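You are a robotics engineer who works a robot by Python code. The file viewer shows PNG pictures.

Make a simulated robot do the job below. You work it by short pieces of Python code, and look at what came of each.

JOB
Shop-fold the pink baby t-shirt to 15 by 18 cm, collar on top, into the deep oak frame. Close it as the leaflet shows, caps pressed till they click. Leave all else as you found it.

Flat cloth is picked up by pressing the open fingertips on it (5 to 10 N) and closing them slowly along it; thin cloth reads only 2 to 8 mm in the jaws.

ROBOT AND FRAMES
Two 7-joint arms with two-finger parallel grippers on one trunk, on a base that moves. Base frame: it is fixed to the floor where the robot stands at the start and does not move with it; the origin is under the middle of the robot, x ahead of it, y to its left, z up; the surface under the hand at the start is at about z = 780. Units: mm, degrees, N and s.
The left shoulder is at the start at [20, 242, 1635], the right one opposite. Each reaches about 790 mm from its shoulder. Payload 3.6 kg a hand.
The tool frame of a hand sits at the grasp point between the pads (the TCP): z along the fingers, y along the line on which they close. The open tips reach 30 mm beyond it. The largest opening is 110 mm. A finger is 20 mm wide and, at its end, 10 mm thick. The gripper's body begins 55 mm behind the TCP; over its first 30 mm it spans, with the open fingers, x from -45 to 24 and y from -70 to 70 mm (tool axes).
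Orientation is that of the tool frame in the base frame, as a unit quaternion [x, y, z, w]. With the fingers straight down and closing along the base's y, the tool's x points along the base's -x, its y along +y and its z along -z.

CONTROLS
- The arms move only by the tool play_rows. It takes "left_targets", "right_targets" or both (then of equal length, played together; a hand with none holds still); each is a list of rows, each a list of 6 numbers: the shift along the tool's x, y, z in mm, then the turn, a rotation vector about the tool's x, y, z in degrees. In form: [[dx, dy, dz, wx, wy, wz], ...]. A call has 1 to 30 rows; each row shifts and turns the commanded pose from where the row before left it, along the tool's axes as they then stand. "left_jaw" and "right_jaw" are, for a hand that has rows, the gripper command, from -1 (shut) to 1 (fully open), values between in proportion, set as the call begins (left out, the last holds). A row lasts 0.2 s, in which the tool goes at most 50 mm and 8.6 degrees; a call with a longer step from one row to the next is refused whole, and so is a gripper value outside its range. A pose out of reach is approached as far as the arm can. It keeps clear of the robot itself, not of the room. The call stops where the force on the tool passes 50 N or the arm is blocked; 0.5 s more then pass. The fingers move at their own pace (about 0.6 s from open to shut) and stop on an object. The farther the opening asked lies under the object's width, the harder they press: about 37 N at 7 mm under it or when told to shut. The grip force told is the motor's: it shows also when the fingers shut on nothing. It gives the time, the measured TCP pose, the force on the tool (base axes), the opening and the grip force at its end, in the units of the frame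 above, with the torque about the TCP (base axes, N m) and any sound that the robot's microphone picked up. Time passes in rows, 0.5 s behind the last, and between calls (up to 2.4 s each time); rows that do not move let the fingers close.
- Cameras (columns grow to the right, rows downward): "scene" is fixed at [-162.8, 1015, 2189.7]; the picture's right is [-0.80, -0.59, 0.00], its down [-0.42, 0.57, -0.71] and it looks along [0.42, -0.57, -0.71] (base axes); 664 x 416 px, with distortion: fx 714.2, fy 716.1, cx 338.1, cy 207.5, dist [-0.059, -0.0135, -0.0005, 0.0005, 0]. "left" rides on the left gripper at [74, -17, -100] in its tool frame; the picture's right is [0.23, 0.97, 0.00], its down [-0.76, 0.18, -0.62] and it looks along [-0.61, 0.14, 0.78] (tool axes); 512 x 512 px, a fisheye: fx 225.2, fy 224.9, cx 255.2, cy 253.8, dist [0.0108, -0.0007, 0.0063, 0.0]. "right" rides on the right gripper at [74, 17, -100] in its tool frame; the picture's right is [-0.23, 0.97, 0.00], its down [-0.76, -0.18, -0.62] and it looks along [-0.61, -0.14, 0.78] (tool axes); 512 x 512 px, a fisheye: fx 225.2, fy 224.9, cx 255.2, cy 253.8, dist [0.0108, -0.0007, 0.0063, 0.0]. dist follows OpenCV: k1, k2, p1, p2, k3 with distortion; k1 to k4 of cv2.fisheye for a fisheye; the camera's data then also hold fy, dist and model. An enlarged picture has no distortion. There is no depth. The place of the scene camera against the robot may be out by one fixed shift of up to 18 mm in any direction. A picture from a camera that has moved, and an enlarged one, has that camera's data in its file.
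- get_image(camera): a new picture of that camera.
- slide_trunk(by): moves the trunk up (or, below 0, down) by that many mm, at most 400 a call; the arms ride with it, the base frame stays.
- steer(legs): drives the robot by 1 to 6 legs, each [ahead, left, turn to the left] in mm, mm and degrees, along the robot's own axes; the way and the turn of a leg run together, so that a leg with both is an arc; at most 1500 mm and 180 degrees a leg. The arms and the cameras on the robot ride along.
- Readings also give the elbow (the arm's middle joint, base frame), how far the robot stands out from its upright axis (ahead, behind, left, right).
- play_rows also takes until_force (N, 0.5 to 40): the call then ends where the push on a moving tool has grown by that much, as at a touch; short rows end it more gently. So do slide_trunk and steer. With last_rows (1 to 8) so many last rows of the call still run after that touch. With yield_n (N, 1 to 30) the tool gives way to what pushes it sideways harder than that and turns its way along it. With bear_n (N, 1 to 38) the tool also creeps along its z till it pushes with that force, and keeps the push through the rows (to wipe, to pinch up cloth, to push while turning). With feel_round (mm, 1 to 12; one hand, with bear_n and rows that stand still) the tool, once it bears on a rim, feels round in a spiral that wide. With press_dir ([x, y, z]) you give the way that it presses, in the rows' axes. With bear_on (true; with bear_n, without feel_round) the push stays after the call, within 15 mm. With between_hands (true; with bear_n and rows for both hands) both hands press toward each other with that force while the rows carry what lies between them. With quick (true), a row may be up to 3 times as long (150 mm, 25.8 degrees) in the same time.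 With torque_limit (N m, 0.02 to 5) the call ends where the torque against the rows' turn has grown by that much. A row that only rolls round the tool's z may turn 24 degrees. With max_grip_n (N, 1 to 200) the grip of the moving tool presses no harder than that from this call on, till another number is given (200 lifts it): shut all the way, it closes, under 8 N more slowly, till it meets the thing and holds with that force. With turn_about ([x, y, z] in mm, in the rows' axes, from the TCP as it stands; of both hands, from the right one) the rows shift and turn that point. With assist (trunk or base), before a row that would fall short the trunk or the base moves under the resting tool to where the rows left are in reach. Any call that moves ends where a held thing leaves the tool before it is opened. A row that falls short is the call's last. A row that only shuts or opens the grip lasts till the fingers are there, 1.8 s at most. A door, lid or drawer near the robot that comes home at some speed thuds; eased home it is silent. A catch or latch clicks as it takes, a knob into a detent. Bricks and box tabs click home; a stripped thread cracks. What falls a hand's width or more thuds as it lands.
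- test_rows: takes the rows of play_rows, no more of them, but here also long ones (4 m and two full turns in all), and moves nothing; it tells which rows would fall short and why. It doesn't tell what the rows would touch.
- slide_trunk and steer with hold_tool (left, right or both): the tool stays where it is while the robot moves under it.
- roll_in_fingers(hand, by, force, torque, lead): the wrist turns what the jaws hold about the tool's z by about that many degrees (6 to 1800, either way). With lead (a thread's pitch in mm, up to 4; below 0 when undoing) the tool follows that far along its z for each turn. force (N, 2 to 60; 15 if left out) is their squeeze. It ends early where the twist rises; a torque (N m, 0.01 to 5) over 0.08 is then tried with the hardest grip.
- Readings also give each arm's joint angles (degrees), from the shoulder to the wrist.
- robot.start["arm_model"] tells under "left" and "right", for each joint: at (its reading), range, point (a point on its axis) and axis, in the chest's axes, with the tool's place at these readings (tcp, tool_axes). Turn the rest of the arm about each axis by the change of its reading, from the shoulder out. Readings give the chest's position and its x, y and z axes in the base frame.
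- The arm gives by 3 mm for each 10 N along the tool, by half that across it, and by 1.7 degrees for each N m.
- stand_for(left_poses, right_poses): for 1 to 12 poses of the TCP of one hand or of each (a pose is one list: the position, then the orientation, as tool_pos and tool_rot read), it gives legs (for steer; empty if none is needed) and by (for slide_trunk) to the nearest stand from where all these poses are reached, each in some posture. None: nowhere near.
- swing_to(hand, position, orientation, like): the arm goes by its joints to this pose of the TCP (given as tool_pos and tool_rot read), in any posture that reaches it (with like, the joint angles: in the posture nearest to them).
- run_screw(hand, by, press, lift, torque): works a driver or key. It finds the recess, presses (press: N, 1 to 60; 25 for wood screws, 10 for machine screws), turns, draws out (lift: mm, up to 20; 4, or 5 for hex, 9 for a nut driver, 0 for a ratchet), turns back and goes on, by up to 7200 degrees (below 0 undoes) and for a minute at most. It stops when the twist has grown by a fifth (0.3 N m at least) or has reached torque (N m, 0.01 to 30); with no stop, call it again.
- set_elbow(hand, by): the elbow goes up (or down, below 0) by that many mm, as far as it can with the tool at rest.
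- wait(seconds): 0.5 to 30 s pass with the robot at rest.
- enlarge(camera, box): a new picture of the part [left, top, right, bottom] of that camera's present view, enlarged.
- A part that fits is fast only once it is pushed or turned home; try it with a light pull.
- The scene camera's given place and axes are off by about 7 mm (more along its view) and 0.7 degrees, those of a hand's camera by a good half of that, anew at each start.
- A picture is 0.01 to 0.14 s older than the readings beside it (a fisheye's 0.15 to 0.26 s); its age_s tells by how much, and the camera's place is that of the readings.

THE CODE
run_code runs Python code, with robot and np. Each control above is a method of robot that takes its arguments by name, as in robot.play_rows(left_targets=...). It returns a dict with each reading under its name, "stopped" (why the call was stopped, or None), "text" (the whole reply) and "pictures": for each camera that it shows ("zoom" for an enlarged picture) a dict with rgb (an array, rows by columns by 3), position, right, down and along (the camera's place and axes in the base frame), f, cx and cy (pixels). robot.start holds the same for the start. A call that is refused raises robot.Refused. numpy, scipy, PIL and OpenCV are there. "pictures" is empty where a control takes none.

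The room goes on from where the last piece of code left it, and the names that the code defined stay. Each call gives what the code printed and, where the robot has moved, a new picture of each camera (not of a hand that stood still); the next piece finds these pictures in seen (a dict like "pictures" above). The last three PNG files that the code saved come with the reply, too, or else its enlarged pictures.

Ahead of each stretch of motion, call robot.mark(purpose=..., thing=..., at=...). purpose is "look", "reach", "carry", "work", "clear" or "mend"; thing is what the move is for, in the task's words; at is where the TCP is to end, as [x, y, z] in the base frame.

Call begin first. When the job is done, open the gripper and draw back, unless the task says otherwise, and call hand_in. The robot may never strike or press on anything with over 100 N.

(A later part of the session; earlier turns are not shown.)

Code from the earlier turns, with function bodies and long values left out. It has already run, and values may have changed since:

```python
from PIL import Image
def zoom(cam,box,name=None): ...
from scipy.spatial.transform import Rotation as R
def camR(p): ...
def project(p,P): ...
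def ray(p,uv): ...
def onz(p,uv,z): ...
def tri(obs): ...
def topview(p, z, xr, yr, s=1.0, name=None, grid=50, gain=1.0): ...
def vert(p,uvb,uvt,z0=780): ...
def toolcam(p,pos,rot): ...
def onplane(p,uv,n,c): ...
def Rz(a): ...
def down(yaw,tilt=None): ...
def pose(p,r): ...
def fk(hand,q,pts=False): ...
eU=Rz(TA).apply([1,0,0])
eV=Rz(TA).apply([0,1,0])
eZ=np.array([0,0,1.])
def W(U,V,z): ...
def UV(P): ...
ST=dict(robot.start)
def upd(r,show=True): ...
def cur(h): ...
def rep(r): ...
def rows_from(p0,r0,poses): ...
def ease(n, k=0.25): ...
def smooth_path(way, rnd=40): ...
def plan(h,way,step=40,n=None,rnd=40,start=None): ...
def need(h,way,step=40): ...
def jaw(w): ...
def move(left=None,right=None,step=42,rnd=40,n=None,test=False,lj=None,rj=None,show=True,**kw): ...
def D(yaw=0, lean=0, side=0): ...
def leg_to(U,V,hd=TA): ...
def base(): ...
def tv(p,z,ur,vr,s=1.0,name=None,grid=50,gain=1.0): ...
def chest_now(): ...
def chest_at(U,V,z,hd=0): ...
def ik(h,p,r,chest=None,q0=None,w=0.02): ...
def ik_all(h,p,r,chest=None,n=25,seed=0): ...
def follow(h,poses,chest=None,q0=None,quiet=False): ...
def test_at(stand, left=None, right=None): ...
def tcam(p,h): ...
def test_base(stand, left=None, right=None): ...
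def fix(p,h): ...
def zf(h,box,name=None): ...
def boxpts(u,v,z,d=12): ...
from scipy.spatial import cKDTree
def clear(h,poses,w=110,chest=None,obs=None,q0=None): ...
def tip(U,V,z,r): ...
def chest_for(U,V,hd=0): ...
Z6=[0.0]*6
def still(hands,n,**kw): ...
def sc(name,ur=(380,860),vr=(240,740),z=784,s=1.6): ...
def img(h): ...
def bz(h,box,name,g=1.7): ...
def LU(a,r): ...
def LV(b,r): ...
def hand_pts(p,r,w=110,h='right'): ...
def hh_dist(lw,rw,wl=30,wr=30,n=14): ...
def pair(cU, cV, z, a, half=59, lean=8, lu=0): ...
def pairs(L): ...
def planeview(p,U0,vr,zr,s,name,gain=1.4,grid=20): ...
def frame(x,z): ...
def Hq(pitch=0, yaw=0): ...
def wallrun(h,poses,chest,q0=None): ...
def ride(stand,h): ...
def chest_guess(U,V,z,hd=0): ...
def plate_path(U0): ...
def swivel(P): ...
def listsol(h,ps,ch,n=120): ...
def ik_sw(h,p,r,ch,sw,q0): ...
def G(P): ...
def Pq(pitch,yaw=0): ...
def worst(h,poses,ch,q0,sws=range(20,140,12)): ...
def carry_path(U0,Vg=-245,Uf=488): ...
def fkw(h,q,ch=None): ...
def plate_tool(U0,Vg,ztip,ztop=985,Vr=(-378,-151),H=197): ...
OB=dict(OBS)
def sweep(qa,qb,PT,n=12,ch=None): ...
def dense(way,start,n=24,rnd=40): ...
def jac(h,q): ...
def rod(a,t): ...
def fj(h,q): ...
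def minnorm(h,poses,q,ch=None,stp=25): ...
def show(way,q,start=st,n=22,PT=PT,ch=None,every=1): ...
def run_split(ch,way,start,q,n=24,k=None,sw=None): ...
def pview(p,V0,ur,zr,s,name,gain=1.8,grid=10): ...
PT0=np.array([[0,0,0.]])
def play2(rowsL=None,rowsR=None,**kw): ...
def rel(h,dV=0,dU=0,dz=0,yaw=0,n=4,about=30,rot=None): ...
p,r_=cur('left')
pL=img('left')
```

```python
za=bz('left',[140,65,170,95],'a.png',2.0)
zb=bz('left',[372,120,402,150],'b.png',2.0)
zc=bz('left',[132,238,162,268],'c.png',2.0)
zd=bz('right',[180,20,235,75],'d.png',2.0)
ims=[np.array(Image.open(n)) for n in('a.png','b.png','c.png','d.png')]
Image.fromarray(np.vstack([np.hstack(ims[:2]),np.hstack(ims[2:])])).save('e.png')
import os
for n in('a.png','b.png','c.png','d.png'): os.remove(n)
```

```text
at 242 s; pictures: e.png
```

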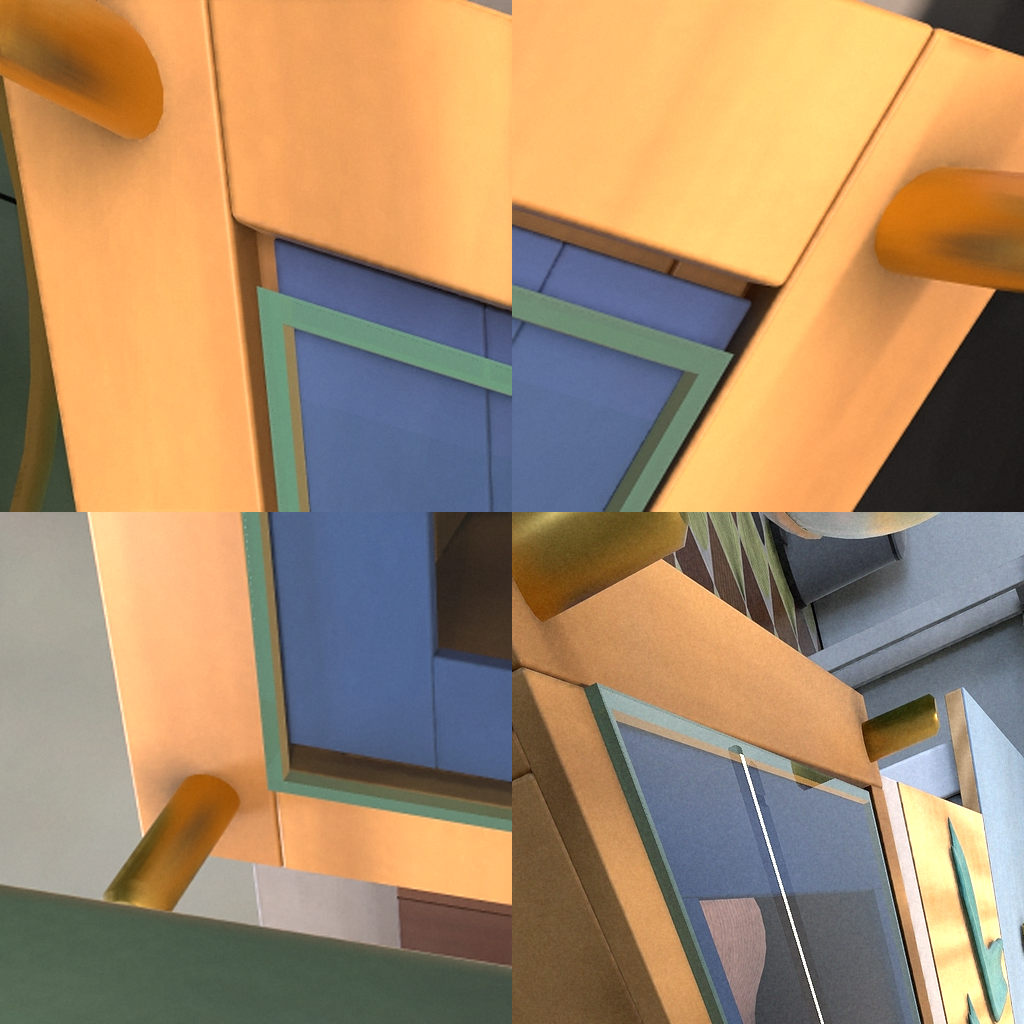

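```python
r=move(left=[tip(469,148,900,D(-90)),tip(469,150,869,D(-90))],rnd=20,n=5)
r=move(left=[tip(469,150,858,D(-90))],n=4,until_force=3.5)
if r['stopped']:
    robot.mark(purpose='work',thing='glass into the rebate',at=[float(x) for x in (cur('left')[0]+7*eV)])
    r=upd(robot.play_rows(left_targets=[Z6]*3+list(rel('left',dV=9,n=5)),bear_n=6,bear_on=True))
    print(ST['left_ft_torque'])
zd=bz('right',[180,20,235,75],'d.png',2.0)
ze=bz('right',[215,200,265,275],'e.png',2.0)
pL=img('left'); tv(pL,860,(330,610),(80,240),3,'l.png',grid=20,gain=1.5)
```

```text
t 243.9 stopped: None
  left UVz [469.35 149.72 899.4 ] z [ 0.  0. -1.] x [-0.  1.  0.] F [0.4, 0.4, 0.0] w 39.6 g 0.1
  right UVz [ 484.13 -108.51  909.  ] z [ 0.2   0.97 -0.14] x [-0.98  0.19 -0.03] F [-0.1, -0.1, -0.8] w 30.2 g 0.0
  > left joints allow a turn about the tool's z of: [230.0, -150.0]
t 245.1 stopped: stopped in row 4 (left hand): the force on the tool changed by as much as was asked; the commanded pose now lies on the row's line, as far along as the tool got
  left UVz [469.45 150.53 894.4 ] z [-0.  0. -1.] x [-0.  1.  0.] F [-0.4, 1.0, 1.4] w 39.8 g 0.7
  right UVz [ 484.02 -108.42  909.  ] z [ 0.2   0.97 -0.14] x [-0.98  0.19 -0.03] F [-0.1, -0.1, -0.5] w 30.2 g 0.1
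  > left joints allow a turn about the tool's z of: [220.0, -150.0]
  > stopped in row 4 (left hand): the force on the tool changed by as much as was asked; the commanded pose now lies on the row's line, as far along as the tool got
t 247.0 stopped: None
  left UVz [469.64 157.21 893.5 ] z [-0. -0. -1.] x [-0.  1. -0.] F [-0.2, -3.4, 4.5] w 39.6 g 0.1
  right UVz [ 483.98 -108.93  908.8 ] z [ 0.2   0.97 -0.14] x [-0.98  0.19 -0.03] F [0.0, -0.1, -0.6] w 30.2 g 0.0
  > left joints allow a turn about the tool's z of: [220.0, -150.0]
[-0.1, 0.15, 0.09]
at 247 s; pictures: scene, left, d.png, e.png, l.png
```

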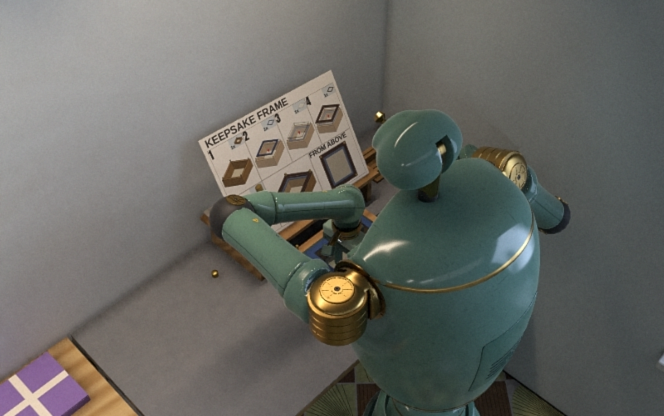

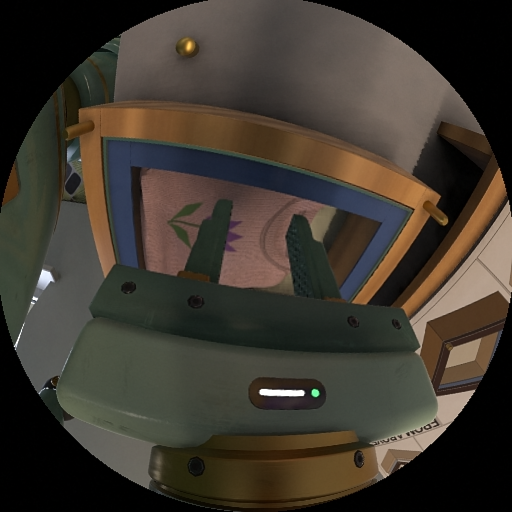

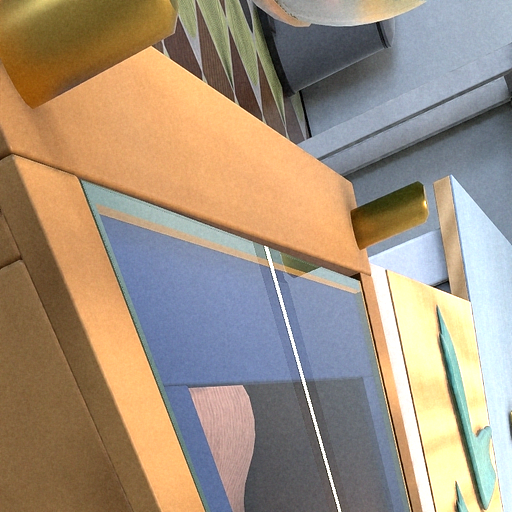

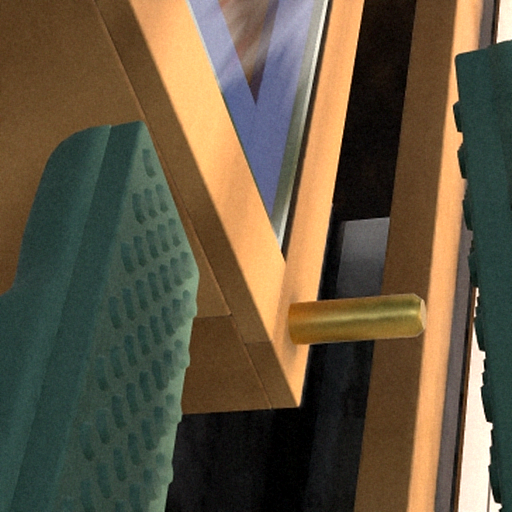

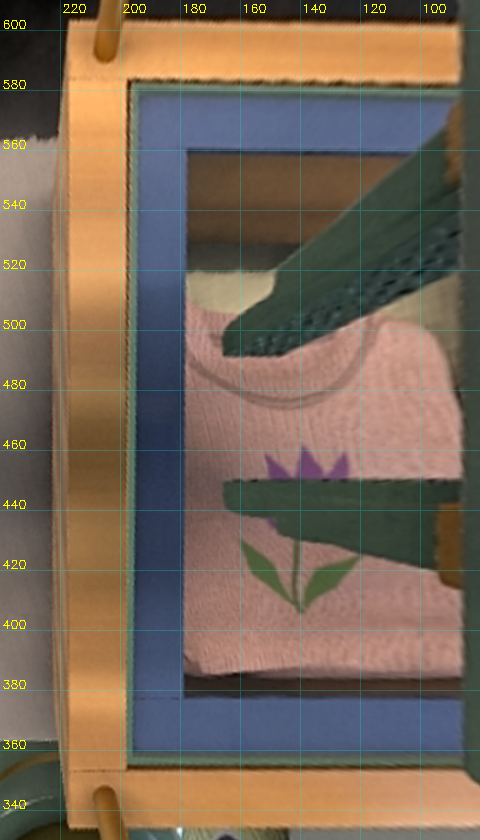

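```python
OB['rack']=np.array([[u,v,818] for u in np.linspace(685,775,10) for v in np.linspace(-345,-186,17)])
TR={k:cKDTree(v) for k,v in OB.items()}
wr=[tip(520,-130,925,G(Pq(45,20))),tip(570,-200,880,D(90,0)),tip(572,-202,830,D(90,0))]
show(wr,ST['right_joint angles'],cur('right'),16,PT0,every=2)
move(right=wr+[tip(572,-202,783,D(90,0))],test=True)
```

```text
1 [492. -83. 906.] [ -13.   40.   18.  101.  155. -103.   29.] [ 169. -246.  971.] sw 58 lea 147/130 sta 150/124 wal 286/152 box 103/69 gla 276/234 pin 150/119 zmin 911
3 [501. -98. 912.] [  -9.   48.   16.  103.  151. -106.   32.] [ 194. -274.  995.] sw 60 lea 140/120 sta 141/122 wal 272/145 box 121/89 gla 263/214 pin 154/124 zmin 923
5 [ 516. -124.  922.] [   0.   58.    9.  105.  145. -111.   35.] [ 234. -306. 1037.] sw 65 lea 135/110 sta 134/110 wal 251/128 box 148/117 gla 243/187 pin 167/135 zmin 941
7 [ 527. -143.  915.] [  13.   61.   -1.  103.  142. -120.   29.] [ 268. -311. 1050.] sw 65 lea 129/103 sta 125/100 wal 237/106 box 159/125 gla 230/165 pin 172/142 zmin 939
9 [ 537. -159.  904.] [  21.   59.   -8.  102.  138. -131.   20.] [ 292. -304. 1048.] sw 62 lea 123/98 sta 117/93 wal 226/91 box 165/133 gla 218/145 pin 177/150 zmin 930
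11 [ 550. -177.  893.] [  25.   56.  -10.  104.  130. -139.   10.] [ 305. -295. 1038.] sw 59 lea 119/89 sta 111/88 wal 214/86 box 173/145 gla 206/134 pin 183/162 zmin 922
13 [ 564. -194.  883.] [  23.   51.   -7.  108.  120. -147.   -3.] [ 308. -278. 1015.] sw 53 lea 118/84 sta 108/88 wal 202/91 box 181/162 gla 194/132 pin 191/165 zmin 913
15 [ 571. -201.  846.] [  19.   40.   -1.  107.  105. -149.  -16.] [ 300. -240.  971.] sw 42 lea 116/72 sta 105/70 wal 197/93 box 179/147 gla 189/133 pin 193/150 zmin 876
16 [ 572. -202.  830.] [  18.   37.    1.  105.  100. -149.  -20.] [ 298. -225.  958.] sw 39 lea 118/67 sta 105/60 wal 196/92 box 179/140 gla 188/132 pin 194/146 zmin 860
25 rows: every row is in reach
at 247 s; pictures: scene
```

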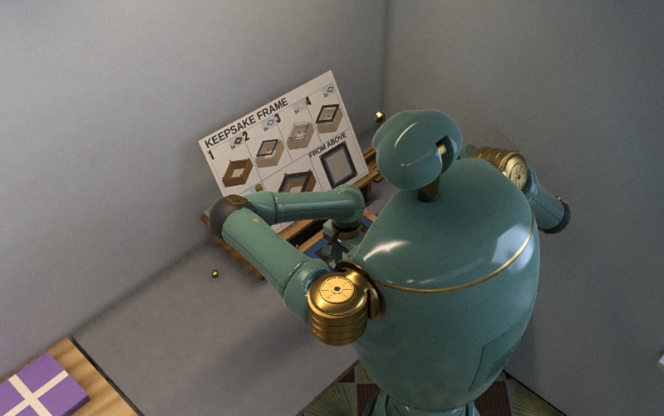

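```python
def ring_pts(Uc=465.7,Vc=-202.3):
    o=[]
    for u in np.linspace(-120,120,25):
        for v in(-134,134): o+= [[Uc+u,Vc+v,z] for z in(780,790)]
    for v in np.linspace(-134,134,27):
        for u in(-120,120): o+= [[Uc+u,Vc+v,z] for z in(780,790)]
    return np.array([W(*x) for x in o])
pg,rg_=tip(572,-202,782,D(90,0)); RP=rg_.inv().apply(ring_pts()-pg)
qg=minnorm('right',dense(wr+[(pg,rg_)],cur('right'),20),ST['right_joint angles'])[-1][0]
def ring_way(Uc,Vc,z,yaw):
    a=np.radians(yaw-90); return tip(Uc+106.3*np.cos(a),Vc+106.3*np.sin(a),z,D(yaw,0))
wc=[ring_way(465.7,-202,840,90),ring_way(455,-195,915,80),ring_way(440,-130,925,45),ring_way(455,0,925,10),ring_way(469,97.5,915,0)]
show(wc,qg,(pg,rg_),24,RP)
```

```text
1 [ 572. -202.  789.] [  16.   28.    6.  101.   85. -143.  -34.] [ 294. -186.  932.] sw 30 lea 96/60 sta 87/51 wal 62/92 box 77/130 gla 174/132 pin 90/143 zmin 787
2 [ 572. -202.  802.] [  16.   29.    6.  102.   89. -147.  -30.] [ 296. -192.  936.] sw 31 lea 85/60 sta 76/51 wal 62/92 box 67/132 gla 174/132 pin 81/143 zmin 800
3 [ 572. -202.  820.] [  17.   32.    5.  104.   97. -151.  -23.] [ 298. -205.  944.] sw 33 lea 70/65 sta 64/56 wal 61/92 box 56/137 gla 175/132 pin 70/145 zmin 818
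4 [ 570. -204.  843.] [  18.   37.    2.  107.  105. -154.  -15.] [ 300. -227.  961.] sw 38 lea 55/74 sta 52/70 wal 60/90 box 46/147 gla 176/134 pin 61/151 zmin 841
5 [ 567. -207.  871.] [  20.   45.   -1.  109.  114. -153.   -6.] [ 301. -257.  988.] sw 46 lea 42/86 sta 43/93 wal 57/87 box 36/163 gla 175/136 pin 49/165 zmin 869
6 [ 561. -210.  897.] [  21.   51.   -3.  112.  120. -151.    1.] [ 300. -280. 1015.] sw 52 lea 40/99 sta 41/104 wal 53/84 box 42/180 gla 174/139 pin 40/182 zmin 895
7 [ 555. -212.  912.] [  21.   56.   -4.  113.  123. -148.    7.] [ 296. -294. 1033.] sw 56 lea 41/109 sta 44/113 wal 53/84 box 51/184 gla 172/145 pin 39/192 zmin 910
8 [ 548. -211.  918.] [  20.   58.   -3.  115.  123. -146.   12.] [ 290. -301. 1042.] sw 58 lea 38/115 sta 44/119 wal 55/87 box 56/184 gla 167/151 pin 44/195 zmin 916
9 [ 541. -210.  919.] [  18.   60.   -3.  117.  123. -144.   17.] [ 284. -307. 1048.] sw 60 lea 35/120 sta 43/123 wal 60/91 box 57/183 gla 161/158 pin 48/195 zmin 917
10 [ 534. -209.  921.] [  16.   61.   -2.  119.  123. -141.   23.] [ 277. -311. 1055.] sw 62 lea 31/125 sta 42/128 wal 67/97 box 59/181 gla 156/166 pin 51/196 zmin 919
11 [ 527. -207.  922.] [  14.   63.   -1.  120.  122. -139.   28.] [ 271. -316. 1061.] sw 64 lea 30/131 sta 42/134 wal 74/104 box 60/180 gla 150/174 pin 51/197 zmin 920
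12 [ 520. -204.  924.] [  12.   65.    0.  122.  122. -137.   33.] [ 265. -320. 1068.] sw 66 lea 30/136 sta 43/138 wal 84/113 box 62/177 gla 146/183 pin 50/197 zmin 922
13 [ 513. -196.  925.] [  11.   66.   -0.  124.  122. -134.   40.] [ 262. -323. 1074.] sw 68 lea 30/138 sta 43/140 wal 101/128 box 63/170 gla 144/192 pin 45/193 zmin 923
14 [ 506. -182.  925.] [  11.   67.   -2.  127.  121. -132.   48.] [ 263. -326. 1080.] sw 69 lea 29/138 sta 43/139 wal 124/149 box 63/158 gla 144/201 pin 39/184 zmin 923
15 [ 499. -166.  925.] [  13.   68.   -6.  130.  121. -131.   56.] [ 266. -327. 1085.] sw 71 lea 27/137 sta 43/138 wal 150/170 box 63/143 gla 146/207 pin 40/173 zmin 923
16 [ 492. -150.  925.] [  16.   69.  -10.  133.  120. -129.   65.] [ 271. -328. 1088.] sw 72 lea 28/138 sta 44/140 wal 177/186 box 63/129 gla 149/213 pin 42/163 zmin 923
17 [ 486. -134.  925.] [  19.   69.  -15.  135.  120. -129.   75.] [ 277. -327. 1089.] sw 73 lea 31/141 sta 45/143 wal 205/203 box 63/116 gla 153/221 pin 39/155 zmin 923
18 [ 479. -116.  925.] [  24.   68.  -20.  138.  120. -130.   85.] [ 286. -324. 1087.] sw 72 lea 34/144 sta 46/148 wal 235/221 box 63/102 gla 158/229 pin 38/147 zmin 923
19 [475. -94. 923.] [  30.   66.  -28.  140.  121. -132.   97.] [ 302. -318. 1080.] sw 71 lea 38/147 sta 47/153 wal 269/244 box 62/85 gla 165/237 pin 37/136 zmin 921
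20 [472. -69. 921.] [  36.   62.  -35.  141.  122. -135.  107.] [ 322. -307. 1070.] sw 69 lea 40/149 sta 46/155 wal 300/270 box 59/70 gla 175/245 pin 35/126 zmin 919
21 [471. -47. 919.] [  41.   59.  -42.  142.  122. -137.  116.] [ 342. -294. 1061.] sw 68 lea 41/151 sta 45/156 wal 329/294 box 57/60 gla 184/252 pin 34/120 zmin 917
22 [470. -29. 917.] [  45.   56.  -47.  142.  123. -139.  123.] [ 358. -283. 1056.] sw 67 lea 43/153 sta 44/157 wal 351/312 box 55/57 gla 193/259 pin 30/117 zmin 915
23 [469. -16. 916.] [  47.   53.  -50.  142.  123. -140.  128.] [ 370. -275. 1053.] sw 66 lea 43/155 sta 44/157 wal 366/326 box 54/56 gla 199/265 pin 29/117 zmin 914
24 [469.  -9. 915.] [  48.   52.  -52.  142.  123. -140.  130.] [ 376. -270. 1051.] sw 66 lea 44/155 sta 44/158 wal 376/333 box 53/55 gla 203/268 pin 30/117 zmin 913
at 247 s; pictures: none, as the robot has not moved
```

```python
pL=img('left'); print(UV(pL['position']))
for uv in[(60,90),(56,140),(47,195),(33,250),(12,310)]:
    print(uv,[np.round(UV(onz(pL,uv,z))) for z in(940,920,900)])
for p,r_ in dense(wc,(pg,rg_),24)[8::2]:
    M=UV(p+r_.apply(RP)); m=M[M[:,1]>20]
    print(np.round(M[M[:,0].argmin()]), np.round(m[m[:,0].argmin()]) if len(m) else '')
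Image.fromarray(np.clip(pL['rgb']*1.6,0,255).astype(np.uint8)).resize((1024,1024)).save('l.png')
```

```text
[450.27 229.95 993.72]
(60, 90) [array([396., 230., 940.]), array([376., 231., 920.]), array([356., 231., 900.])]
(56, 140) [array([394., 216., 940.]), array([373., 211., 920.]), array([352., 205., 900.])]
(47, 195) [array([385., 197., 940.]), array([361., 184., 920.]), array([336., 172., 900.])]
(33, 250) [array([363., 167., 940.]), array([330., 144., 920.]), array([297., 120., 900.])]
(12, 310) [array([283.,  86., 940.]), array([221.,  33., 920.]), array([159., -20., 900.])]
[ 279. -238.  917.] 
[ 265. -183.  920.] [416.  25. 920.]
[ 260. -121.  923.] [419.  26. 923.]
[266. -43. 923.] [372.  21. 923.]
[282.  33. 923.] [282.  33. 923.]
[305. 107. 921.] [305. 107. 921.]
[321. 170. 917.] [321. 170. 917.]
[332. 208. 914.] [332. 208. 914.]
at 247 s; pictures: l.png
```

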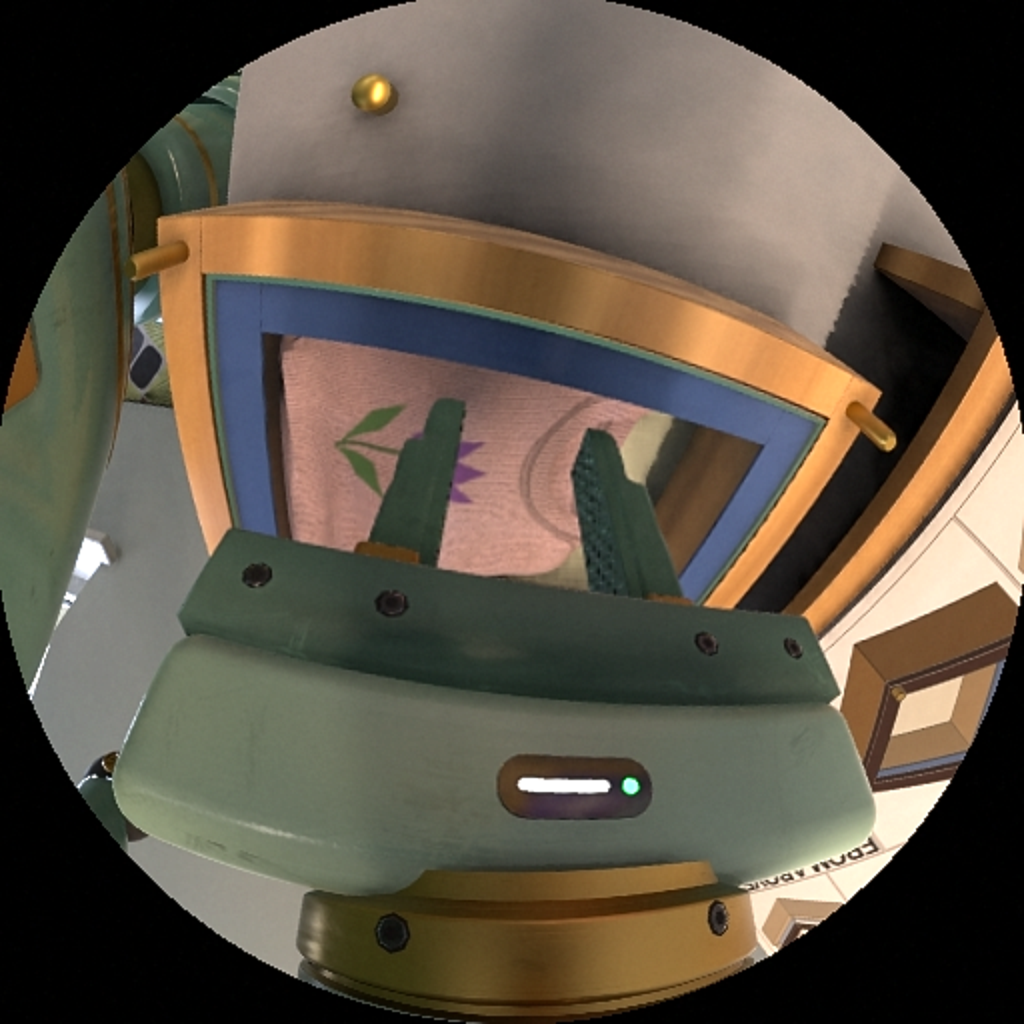

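```python
def camat(h,p,r):
    c=img(h); p0,r0=cur(h); T=r*r0.inv(); d=dict(c)
    d['position']=p+T.apply(np.array(c['position'])-p0)
    for k in('right','down','along'): d[k]=T.apply(np.array(c[k]))
    return d
c1=camat('left',W(468.7,113.97,969.9),D(-90,-0.5)); c2=camat('left',W(467.68,160.09,988.2),D(-90)); c3=camat('right',np.array([484.8,68.2,989.0]),R.from_quat([-0.66,0.749,0.035,0.039]))
X,e=tri([(c1,(73,85)),(c2,(90,125)),(c3,(410,228.5))]); print(UV(X),e)
for c_,uv in[(c3,(389,205)),(c3,(392,260)),(c3,(412,330)),(c1,(97,180)),(c1,(65,230))]:
    print(uv,[np.round(UV(onz(c_,uv,z))) for z in(940,920,900,860)])
```

```text
[314.55 198.   920.97] [6.0, 5.3, 1.8]
(389, 205) [array([359., 150., 940.]), array([346., 165., 920.]), array([333., 181., 900.]), array([307., 212., 860.])]
(392, 260) [array([341., 223., 940.]), array([326., 248., 920.]), array([310., 274., 900.]), array([279., 325., 860.])]
(412, 330) [array([228., 461., 940.]), array([196., 521., 920.]), array([164., 580., 900.]), array([101., 699., 860.])]
(97, 180) [array([350., 125., 940.]), array([335., 116., 920.]), array([320., 106., 900.]), array([290.,  88., 860.])]
(65, 230) [array([305.,  74., 940.]), array([283.,  57., 920.]), array([261.,  41., 900.]), array([216.,   7., 860.])]
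at 247 s; pictures: none, as the robot has not moved
```

```python
OB['torso']=np.array([[175+140*np.cos(a)+max(0,z-920)*0.12,202+165*np.sin(a),z] for a in np.radians(np.arange(-100,101,4)) for z in range(850,1100,12)])
TR={k:cKDTree(v) for k,v in OB.items()}
wc=[ring_way(465.7,-202,840,90),ring_way(452,-198,908,74),ring_way(442,-165,916,40),ring_way(462,-70,914,6),ring_way(471,20,909,0),ring_way(469,97.5,903,0)]
show(wc,qg,(pg,rg_),24,RP,every=2)
robot.mark(purpose='reach',thing='dark wooden ring on the table',at=[float(x) for x in pg])
p,r_=cur('left')
wl=[(p+[0,0,25],r_),tip(468,175,975,D(-90))]
n=need('right',wr,42)
r=play2(plan('left',wl,n=7,rnd=12),plan('right',wr,n=n,rnd=35),right_jaw=jaw(52))
print(ST['right_joint angles'])
pR=img('right'); tv(pR,790,(440,680),(-390,-120),3.3,'r.png',grid=20,gain=2.0)
pL=img('left'); tv(pL,860,(320,620),(-50,300),2.6,'l.png',grid=20,gain=1.5)
```

```text
1 [ 572. -202.  790.] [  16.   28.    6.  101.   85. -144.  -34.] [ 294. -187.  932.] sw 30 lea 95/60 sta 86/51 wal 62/92 box 77/130 gla 174/132 pin 89/143 tor 170/353 zmin 788
3 [ 571. -203.  823.] [  17.   33.    5.  105.   98. -152.  -22.] [ 298. -208.  946.] sw 34 lea 68/67 sta 62/58 wal 60/91 box 55/139 gla 175/133 pin 69/146 tor 164/351 zmin 821
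5 [ 564. -214.  872.] [  19.   46.    0.  109.  114. -152.   -4.] [ 297. -261.  991.] sw 47 lea 37/92 sta 39/98 wal 49/81 box 30/169 gla 173/138 pin 45/173 tor 156/347 zmin 870
7 [ 549. -229.  907.] [  17.   56.    1.  113.  121. -147.    9.] [ 284. -296. 1031.] sw 56 lea 31/124 sta 35/130 wal 38/69 box 45/198 gla 158/150 pin 46/203 tor 155/343 zmin 905
9 [ 532. -237.  912.] [  12.   59.    5.  115.  120. -142.   19.] [ 266. -308. 1045.] sw 60 lea 39/143 sta 36/149 wal 41/71 box 50/205 gla 145/167 pin 60/212 tor 164/339 zmin 910
11 [ 516. -243.  915.] [   5.   62.   10.  118.  120. -138.   29.] [ 248. -316. 1056.] sw 63 lea 54/162 sta 49/165 wal 51/79 box 53/211 gla 139/187 pin 67/222 tor 176/336 zmin 913
13 [ 501. -230.  916.] [  -0.   64.   12.  122.  119. -134.   43.] [ 236. -322. 1067.] sw 67 lea 52/162 sta 49/165 wal 86/107 box 54/199 gla 138/203 pin 52/217 tor 154/316 zmin 914
15 [ 488. -203.  915.] [  -3.   67.   11.  128.  118. -129.   59.] [ 232. -327. 1079.] sw 71 lea 44/157 sta 45/161 wal 137/133 box 53/174 gla 142/217 pin 28/201 tor 101/280 zmin 913
17 [ 475. -171.  914.] [  -1.   70.    5.  134.  116. -124.   77.] [ 238. -332. 1092.] sw 74 lea 38/153 sta 42/158 wal 198/168 box 52/145 gla 150/232 pin 27/182 tor 63/226 zmin 912
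19 [ 472. -109.  910.] [  21.   67.  -21.  139.  116. -129.   98.] [ 282. -321. 1078.] sw 72 lea 34/147 sta 38/154 wal 272/233 box 48/89 gla 158/239 pin 26/143 tor 34/166 zmin 908
21 [470. -51. 906.] [  36.   58.  -39.  141.  119. -137.  118.] [ 331. -293. 1050.] sw 66 lea 36/148 sta 37/155 wal 333/291 box 44/49 gla 178/251 pin 22/118 tor 23/120 zmin 904
23 [469. -17. 904.] [  42.   52.  -48.  141.  120. -141.  127.] [ 360. -272. 1040.] sw 64 lea 38/150 sta 36/156 wal 367/325 box 42/44 gla 198/264 pin 17/114 tor 20/96 zmin 902
24 [469.  -9. 903.] [  44.   51.  -50.  141.  120. -142.  129.] [ 367. -266. 1037.] sw 64 lea 39/150 sta 36/156 wal 376/333 box 41/43 gla 203/268 pin 19/114 tor 20/91 zmin 901
t 251.9 stopped: None
  left UVz [ 468.03  176.05 1003.8 ] z [-0.  0. -1.] x [0.01 1.   0.  ] F [0.3, 0.3, 0.0] w 39.6 g 0.0
  right UVz [ 572.4  -201.34  860.3 ] z [ 0. -0. -1.] x [ 0. -1.  0.] F [-0.3, 0.1, 0.0] w 52.3 g 0.0
  > left joints allow a turn about the tool's z of: [260.0, -180.0]
  > right joints allow a turn about the tool's z of: [200.0, -150.0]
[18.4, 45.7, -6.7, 105.4, 98.9, -134.9, -23.6]
at 252 s; pictures: scene, right, left, r.png, l.png
```

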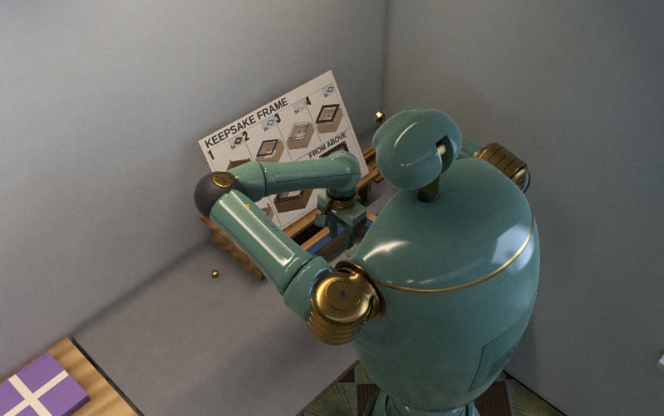

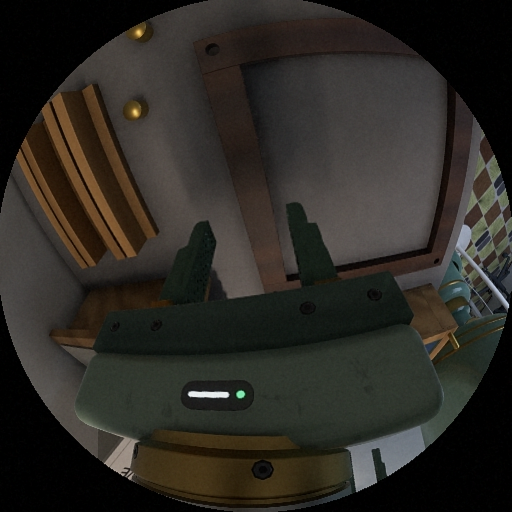

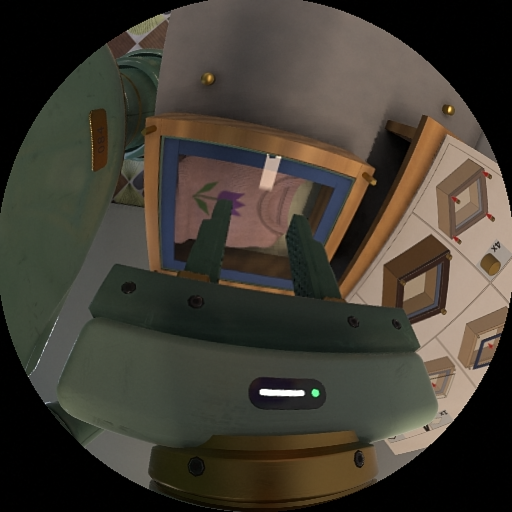

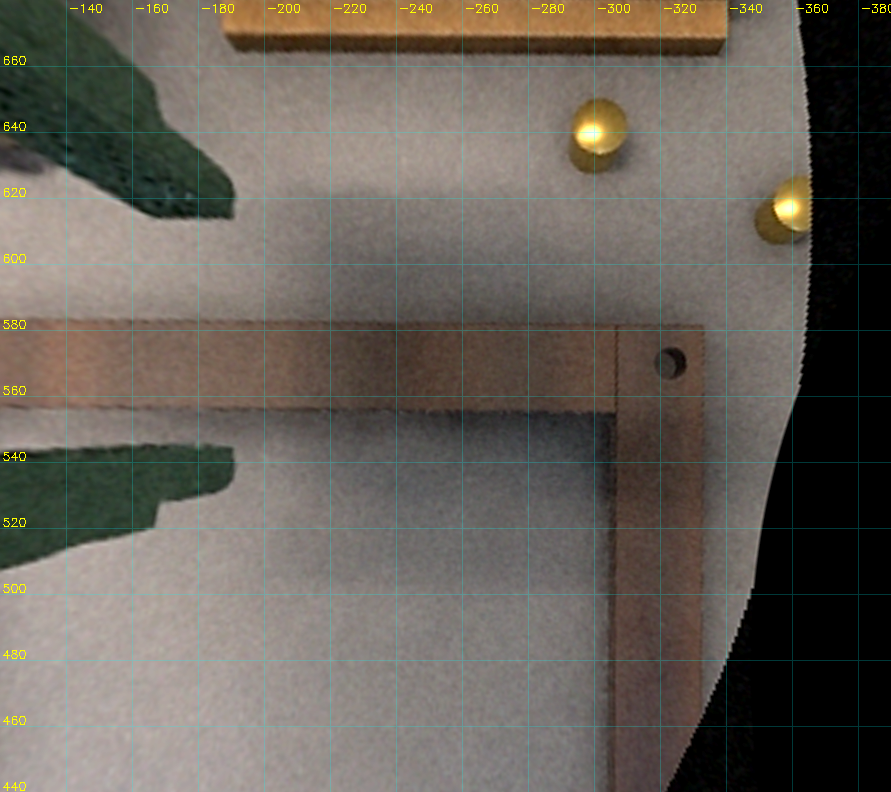

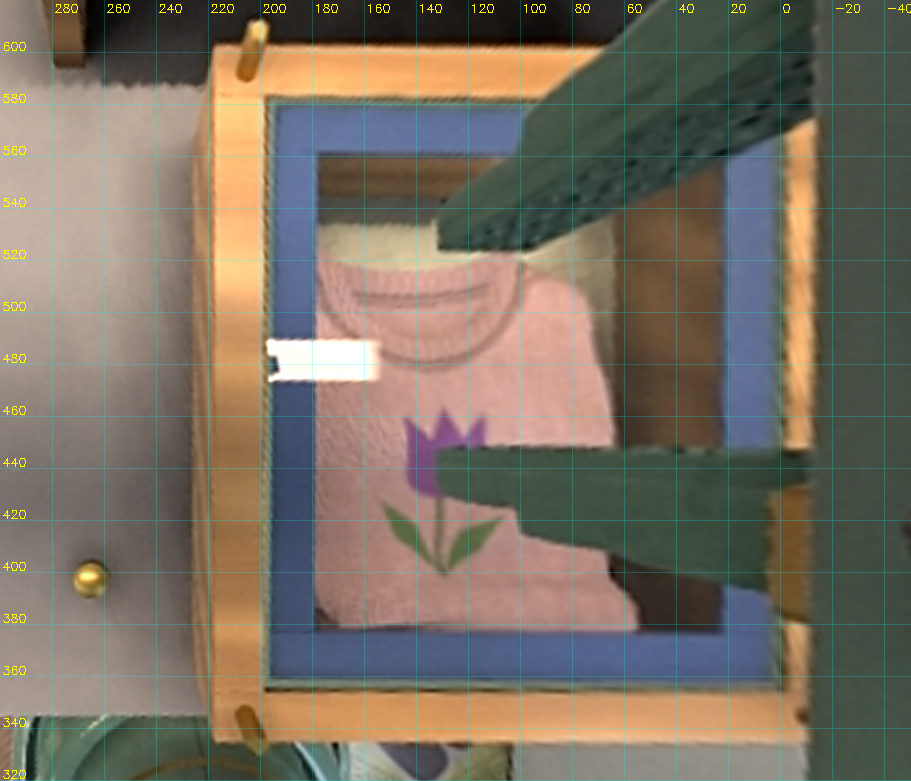

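```python
Rr=D(89.6,0)
r=move(right=[tip(569,-198.5,792,Rr)],n=4)
r=move(right=[tip(569,-198.5,776,Rr)],n=5,until_force=3.5)
p,r_=cur('right'); print(UV(p+r_.apply([0,0,30])))
z1=bz('right',[180,150,330,300],'a.png',2.6)
```

```text
t 253.2 stopped: None
  left UVz [ 468.03  176.05 1003.7 ] z [-0.  0. -1.] x [0.01 1.   0.  ] F [0.2, 0.3, 0.0] w 39.6 g 0.2
  right UVz [ 568.9  -198.25  822.4 ] z [ 0. -0. -1.] x [-0.01 -1.    0.  ] F [0.2, 0.1, -0.2] w 52.3 g 0.0
  > right joints allow a turn about the tool's z of: [200.0, -140.0]
t 254.2 stopped: stopped in row 2 (right hand): the force on the tool changed by as much as was asked; the commanded pose now lies on the row's line, as far along as the tool got
  left UVz [ 467.7   176.31 1003.8 ] z [ 0.  0. -1.] x [0.01 1.   0.  ] F [0.3, 0.4, 0.1] w 39.6 g 0.0
  right UVz [ 568.99 -198.94  821.9 ] z [ 0. -0. -1.] x [-0.01 -1.    0.  ] F [-0.3, -0.2, 1.6] w 52.3 g 0.5
  > right joints allow a turn about the tool's z of: [200.0, -140.0]
  > stopped in row 2 (right hand): the force on the tool changed by as much as was asked; the commanded pose now lies on the row's line, as far along as the tool got
[ 568.99 -199.03  791.9 ]
at 254 s; pictures: scene, right, a.png
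```

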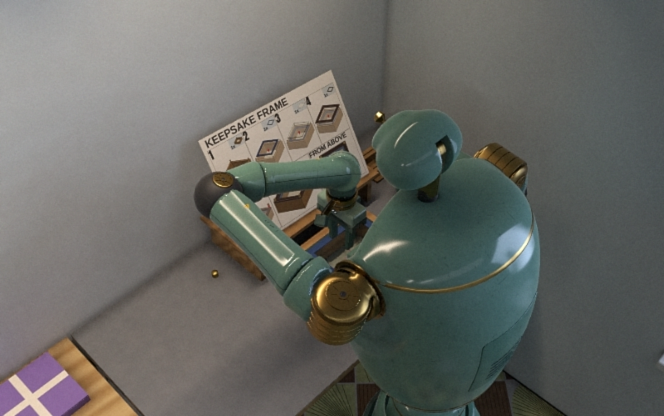

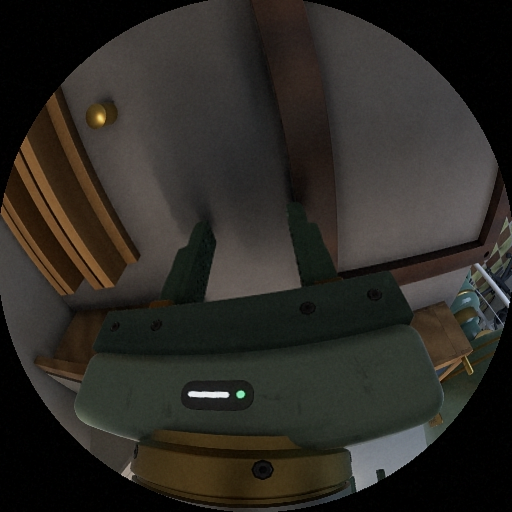

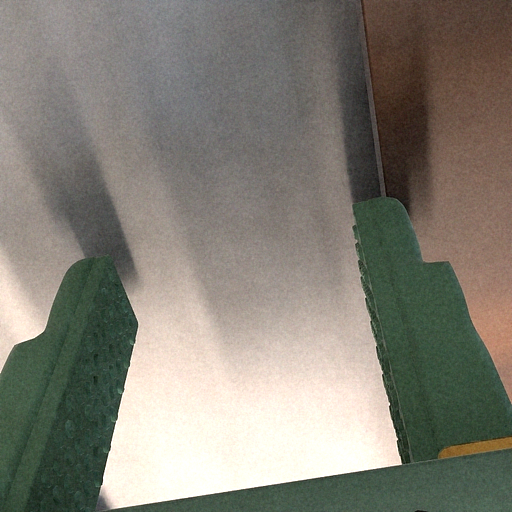

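```python
pR2=img('right'); tv(pR2,790,(320,700),(-330,-20),2.4,'r.png',grid=20,gain=2.2)
print(UV(pR2['position']),ST['right_joint angles'],UV(np.array(ST['right_elbow'])),ST['right_ft_torque'])
Image.fromarray(np.clip(pR2['rgb']*2.0,0,255).astype(np.uint8)).resize((1024,1024),Image.BICUBIC).save('a.png')
tv(pR,790,(320,700),(-330,-20),2.4,'b.png',grid=20,gain=2.2)
```

```text
[ 546.79 -273.89  922.4 ] [15.1, 40.0, -4.5, 102.0, 88.8, -130.4, -31.0] [ 285.78 -235.93  965.9 ] [0.04, 0.1, 0.01]
at 254 s; pictures: r.png, a.png, b.png
```

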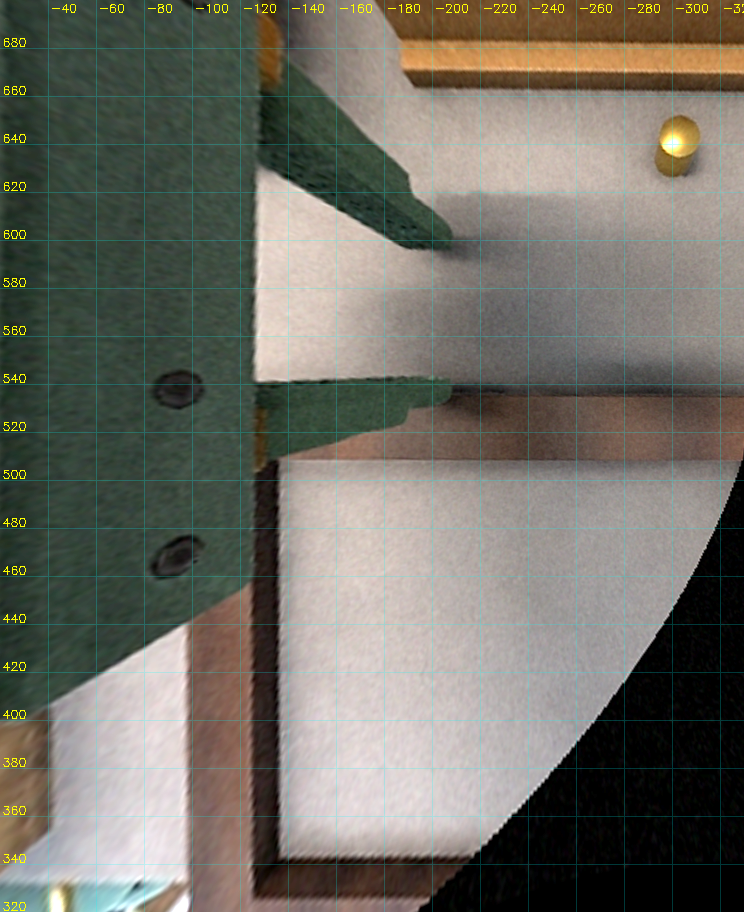

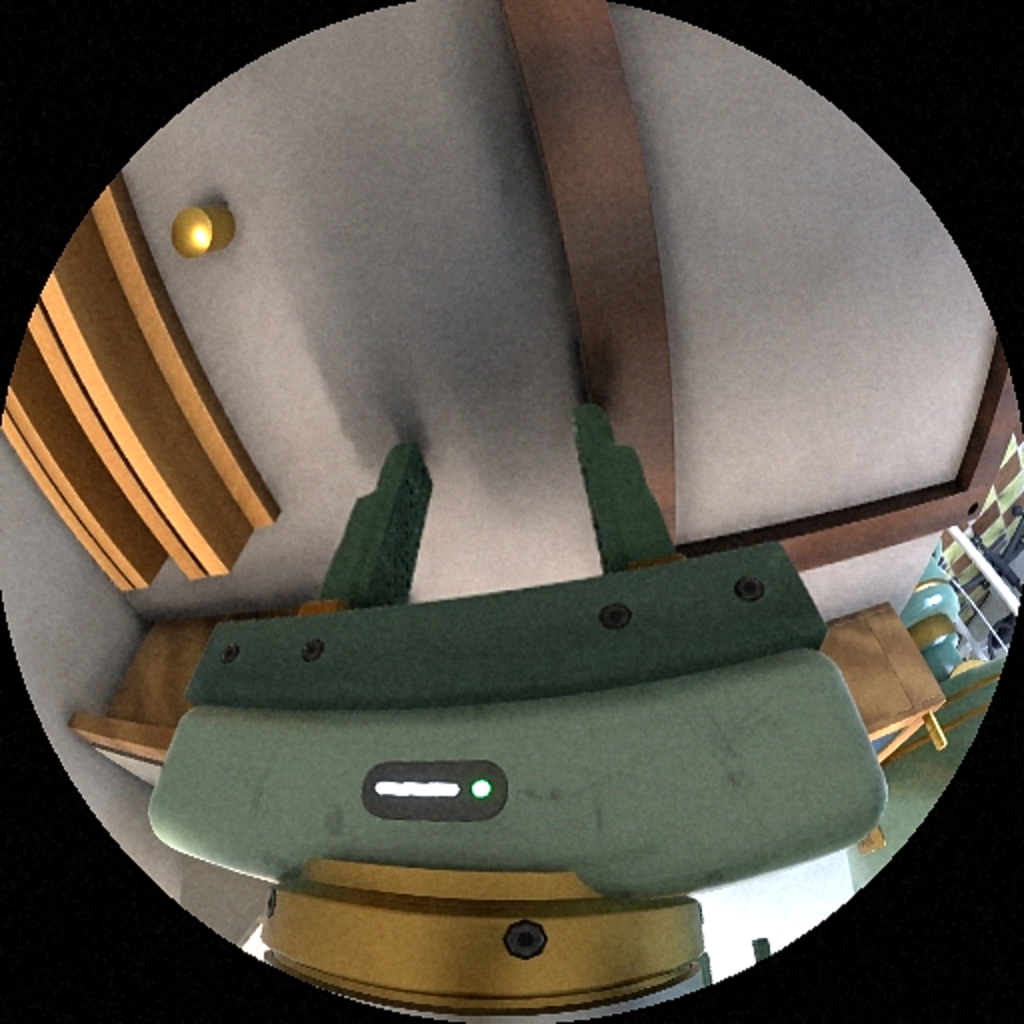

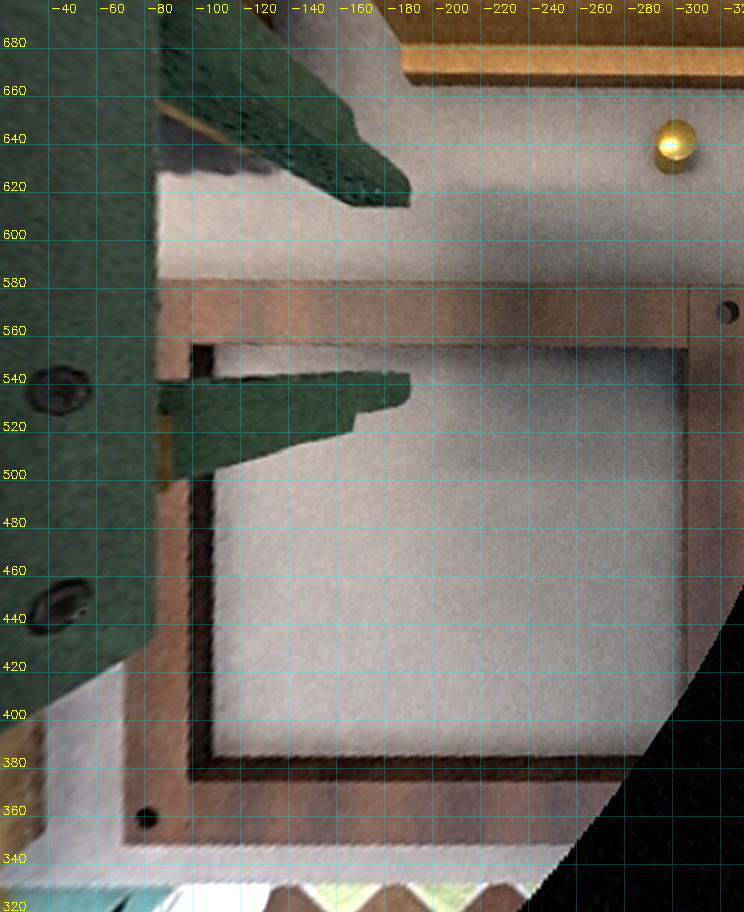

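```python
Rr=D(89.8,0)
robot.mark(purpose='mend',thing='dark wooden ring, which has shifted on the table',at=[float(x) for x in tip(521.8,-224.8,783,Rr)[0]])
r=move(right=[tip(568,-199,808,Rr),tip(523,-224,810,Rr),tip(521.8,-224.8,799,Rr)],rnd=10,n=6)
pR2=img('right'); tv(pR2,790,(380,640),(-380,-120),3.3,'r.png',grid=20,gain=2.2)
```

```text
t 255.8 stopped: None
  left UVz [ 467.93  176.04 1003.8 ] z [-0.  0. -1.] x [0.01 1.   0.  ] F [0.4, 0.2, -0.1] w 39.6 g 0.1
  right UVz [ 521.85 -224.48  828.3 ] z [-0.  0. -1.] x [-0.01 -1.   -0.  ] F [0.1, 0.0, -0.4] w 52.3 g 0.1
  > right joints allow a turn about the tool's z of: [200.0, -140.0]
at 256 s; pictures: scene, right, r.png
```

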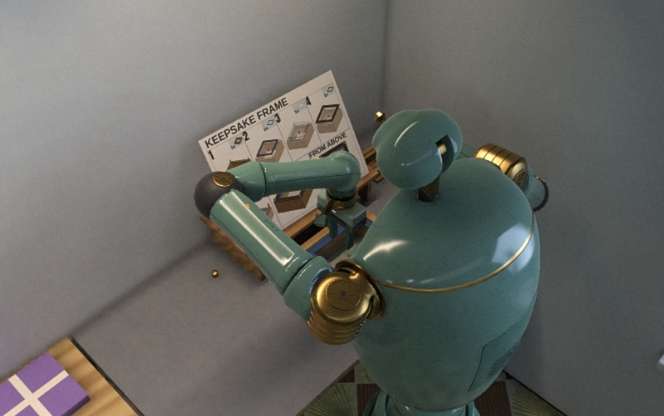

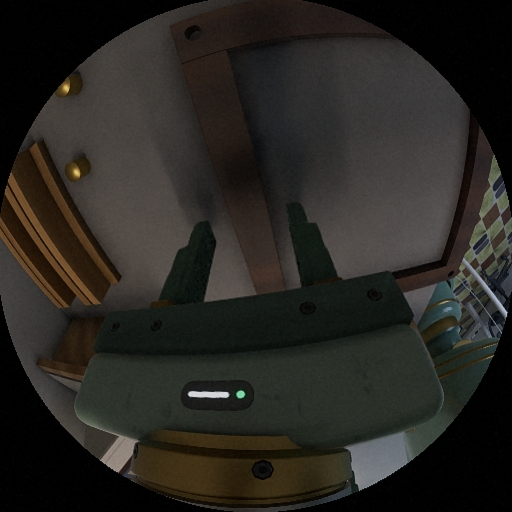

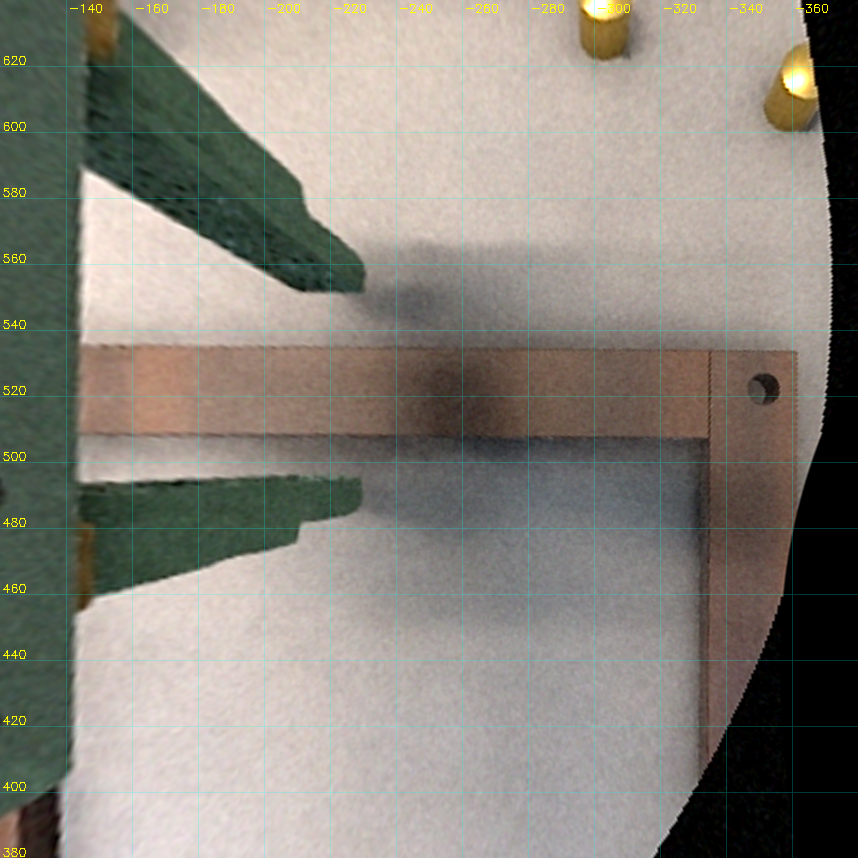

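```python
Rr=D(89.55,0)
robot.mark(purpose='reach',thing='dark wooden ring on the table',at=[float(x) for x in tip(521.5,-226.5,782,Rr)[0]])
r=move(right=[tip(521.5,-226.5,778,Rr)],n=6,until_force=3.5)
p,r_=cur('right'); print(UV(p+r_.apply([0,0,30])))
if p[2]<816:
    r=upd(robot.play_rows(right_targets=[[0,0,-0.8,0,0,0],Z6,Z6],right_jaw=-1))
    z1=bz('right',[180,150,330,300],'a.png',2.6)
```

```text
t 257.2 stopped: None
  left UVz [ 467.81  176.23 1003.9 ] z [ 0.  0. -1.] x [0.01 1.   0.  ] F [0.4, 0.3, -0.1] w 39.6 g 0.0
  right UVz [ 521.76 -226.2   810.  ] z [ 0. -0. -1.] x [-0.01 -1.    0.  ] F [-0.8, 0.6, 2.4] w 52.1 g 0.1
  > right joints allow a turn about the tool's z of: [210.0, -130.0]
[ 521.89 -226.24  780.  ]
t 258.1 stopped: stopped in row 1 (right hand): the force on the tool passed its limit at 70 N (the readings are from after the stop); the commanded pose is now the measured one
  left UVz [ 467.83  176.03 1003.7 ] z [-0.  0. -1.] x [0.01 1.   0.  ] F [0.2, 0.2, -0.3] w 39.6 g 0.0
  right UVz [ 521.55 -226.13  810.1 ] z [-0.  0. -1.] x [-0.01 -1.   -0.  ] F [0.2, -0.3, -0.1] w 34.1 g 0.4
  > right joints allow a turn about the tool's z of: [210.0, -130.0]
  > stops so far: 1, the hardest at 70 N
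  > stopped in row 1 (right hand): the force on the tool passed its limit at 70 N (the readings are from after the stop); the commanded pose is now the measured one
at 258 s; hardest force stop 70 N; pictures: scene, right, a.png
```

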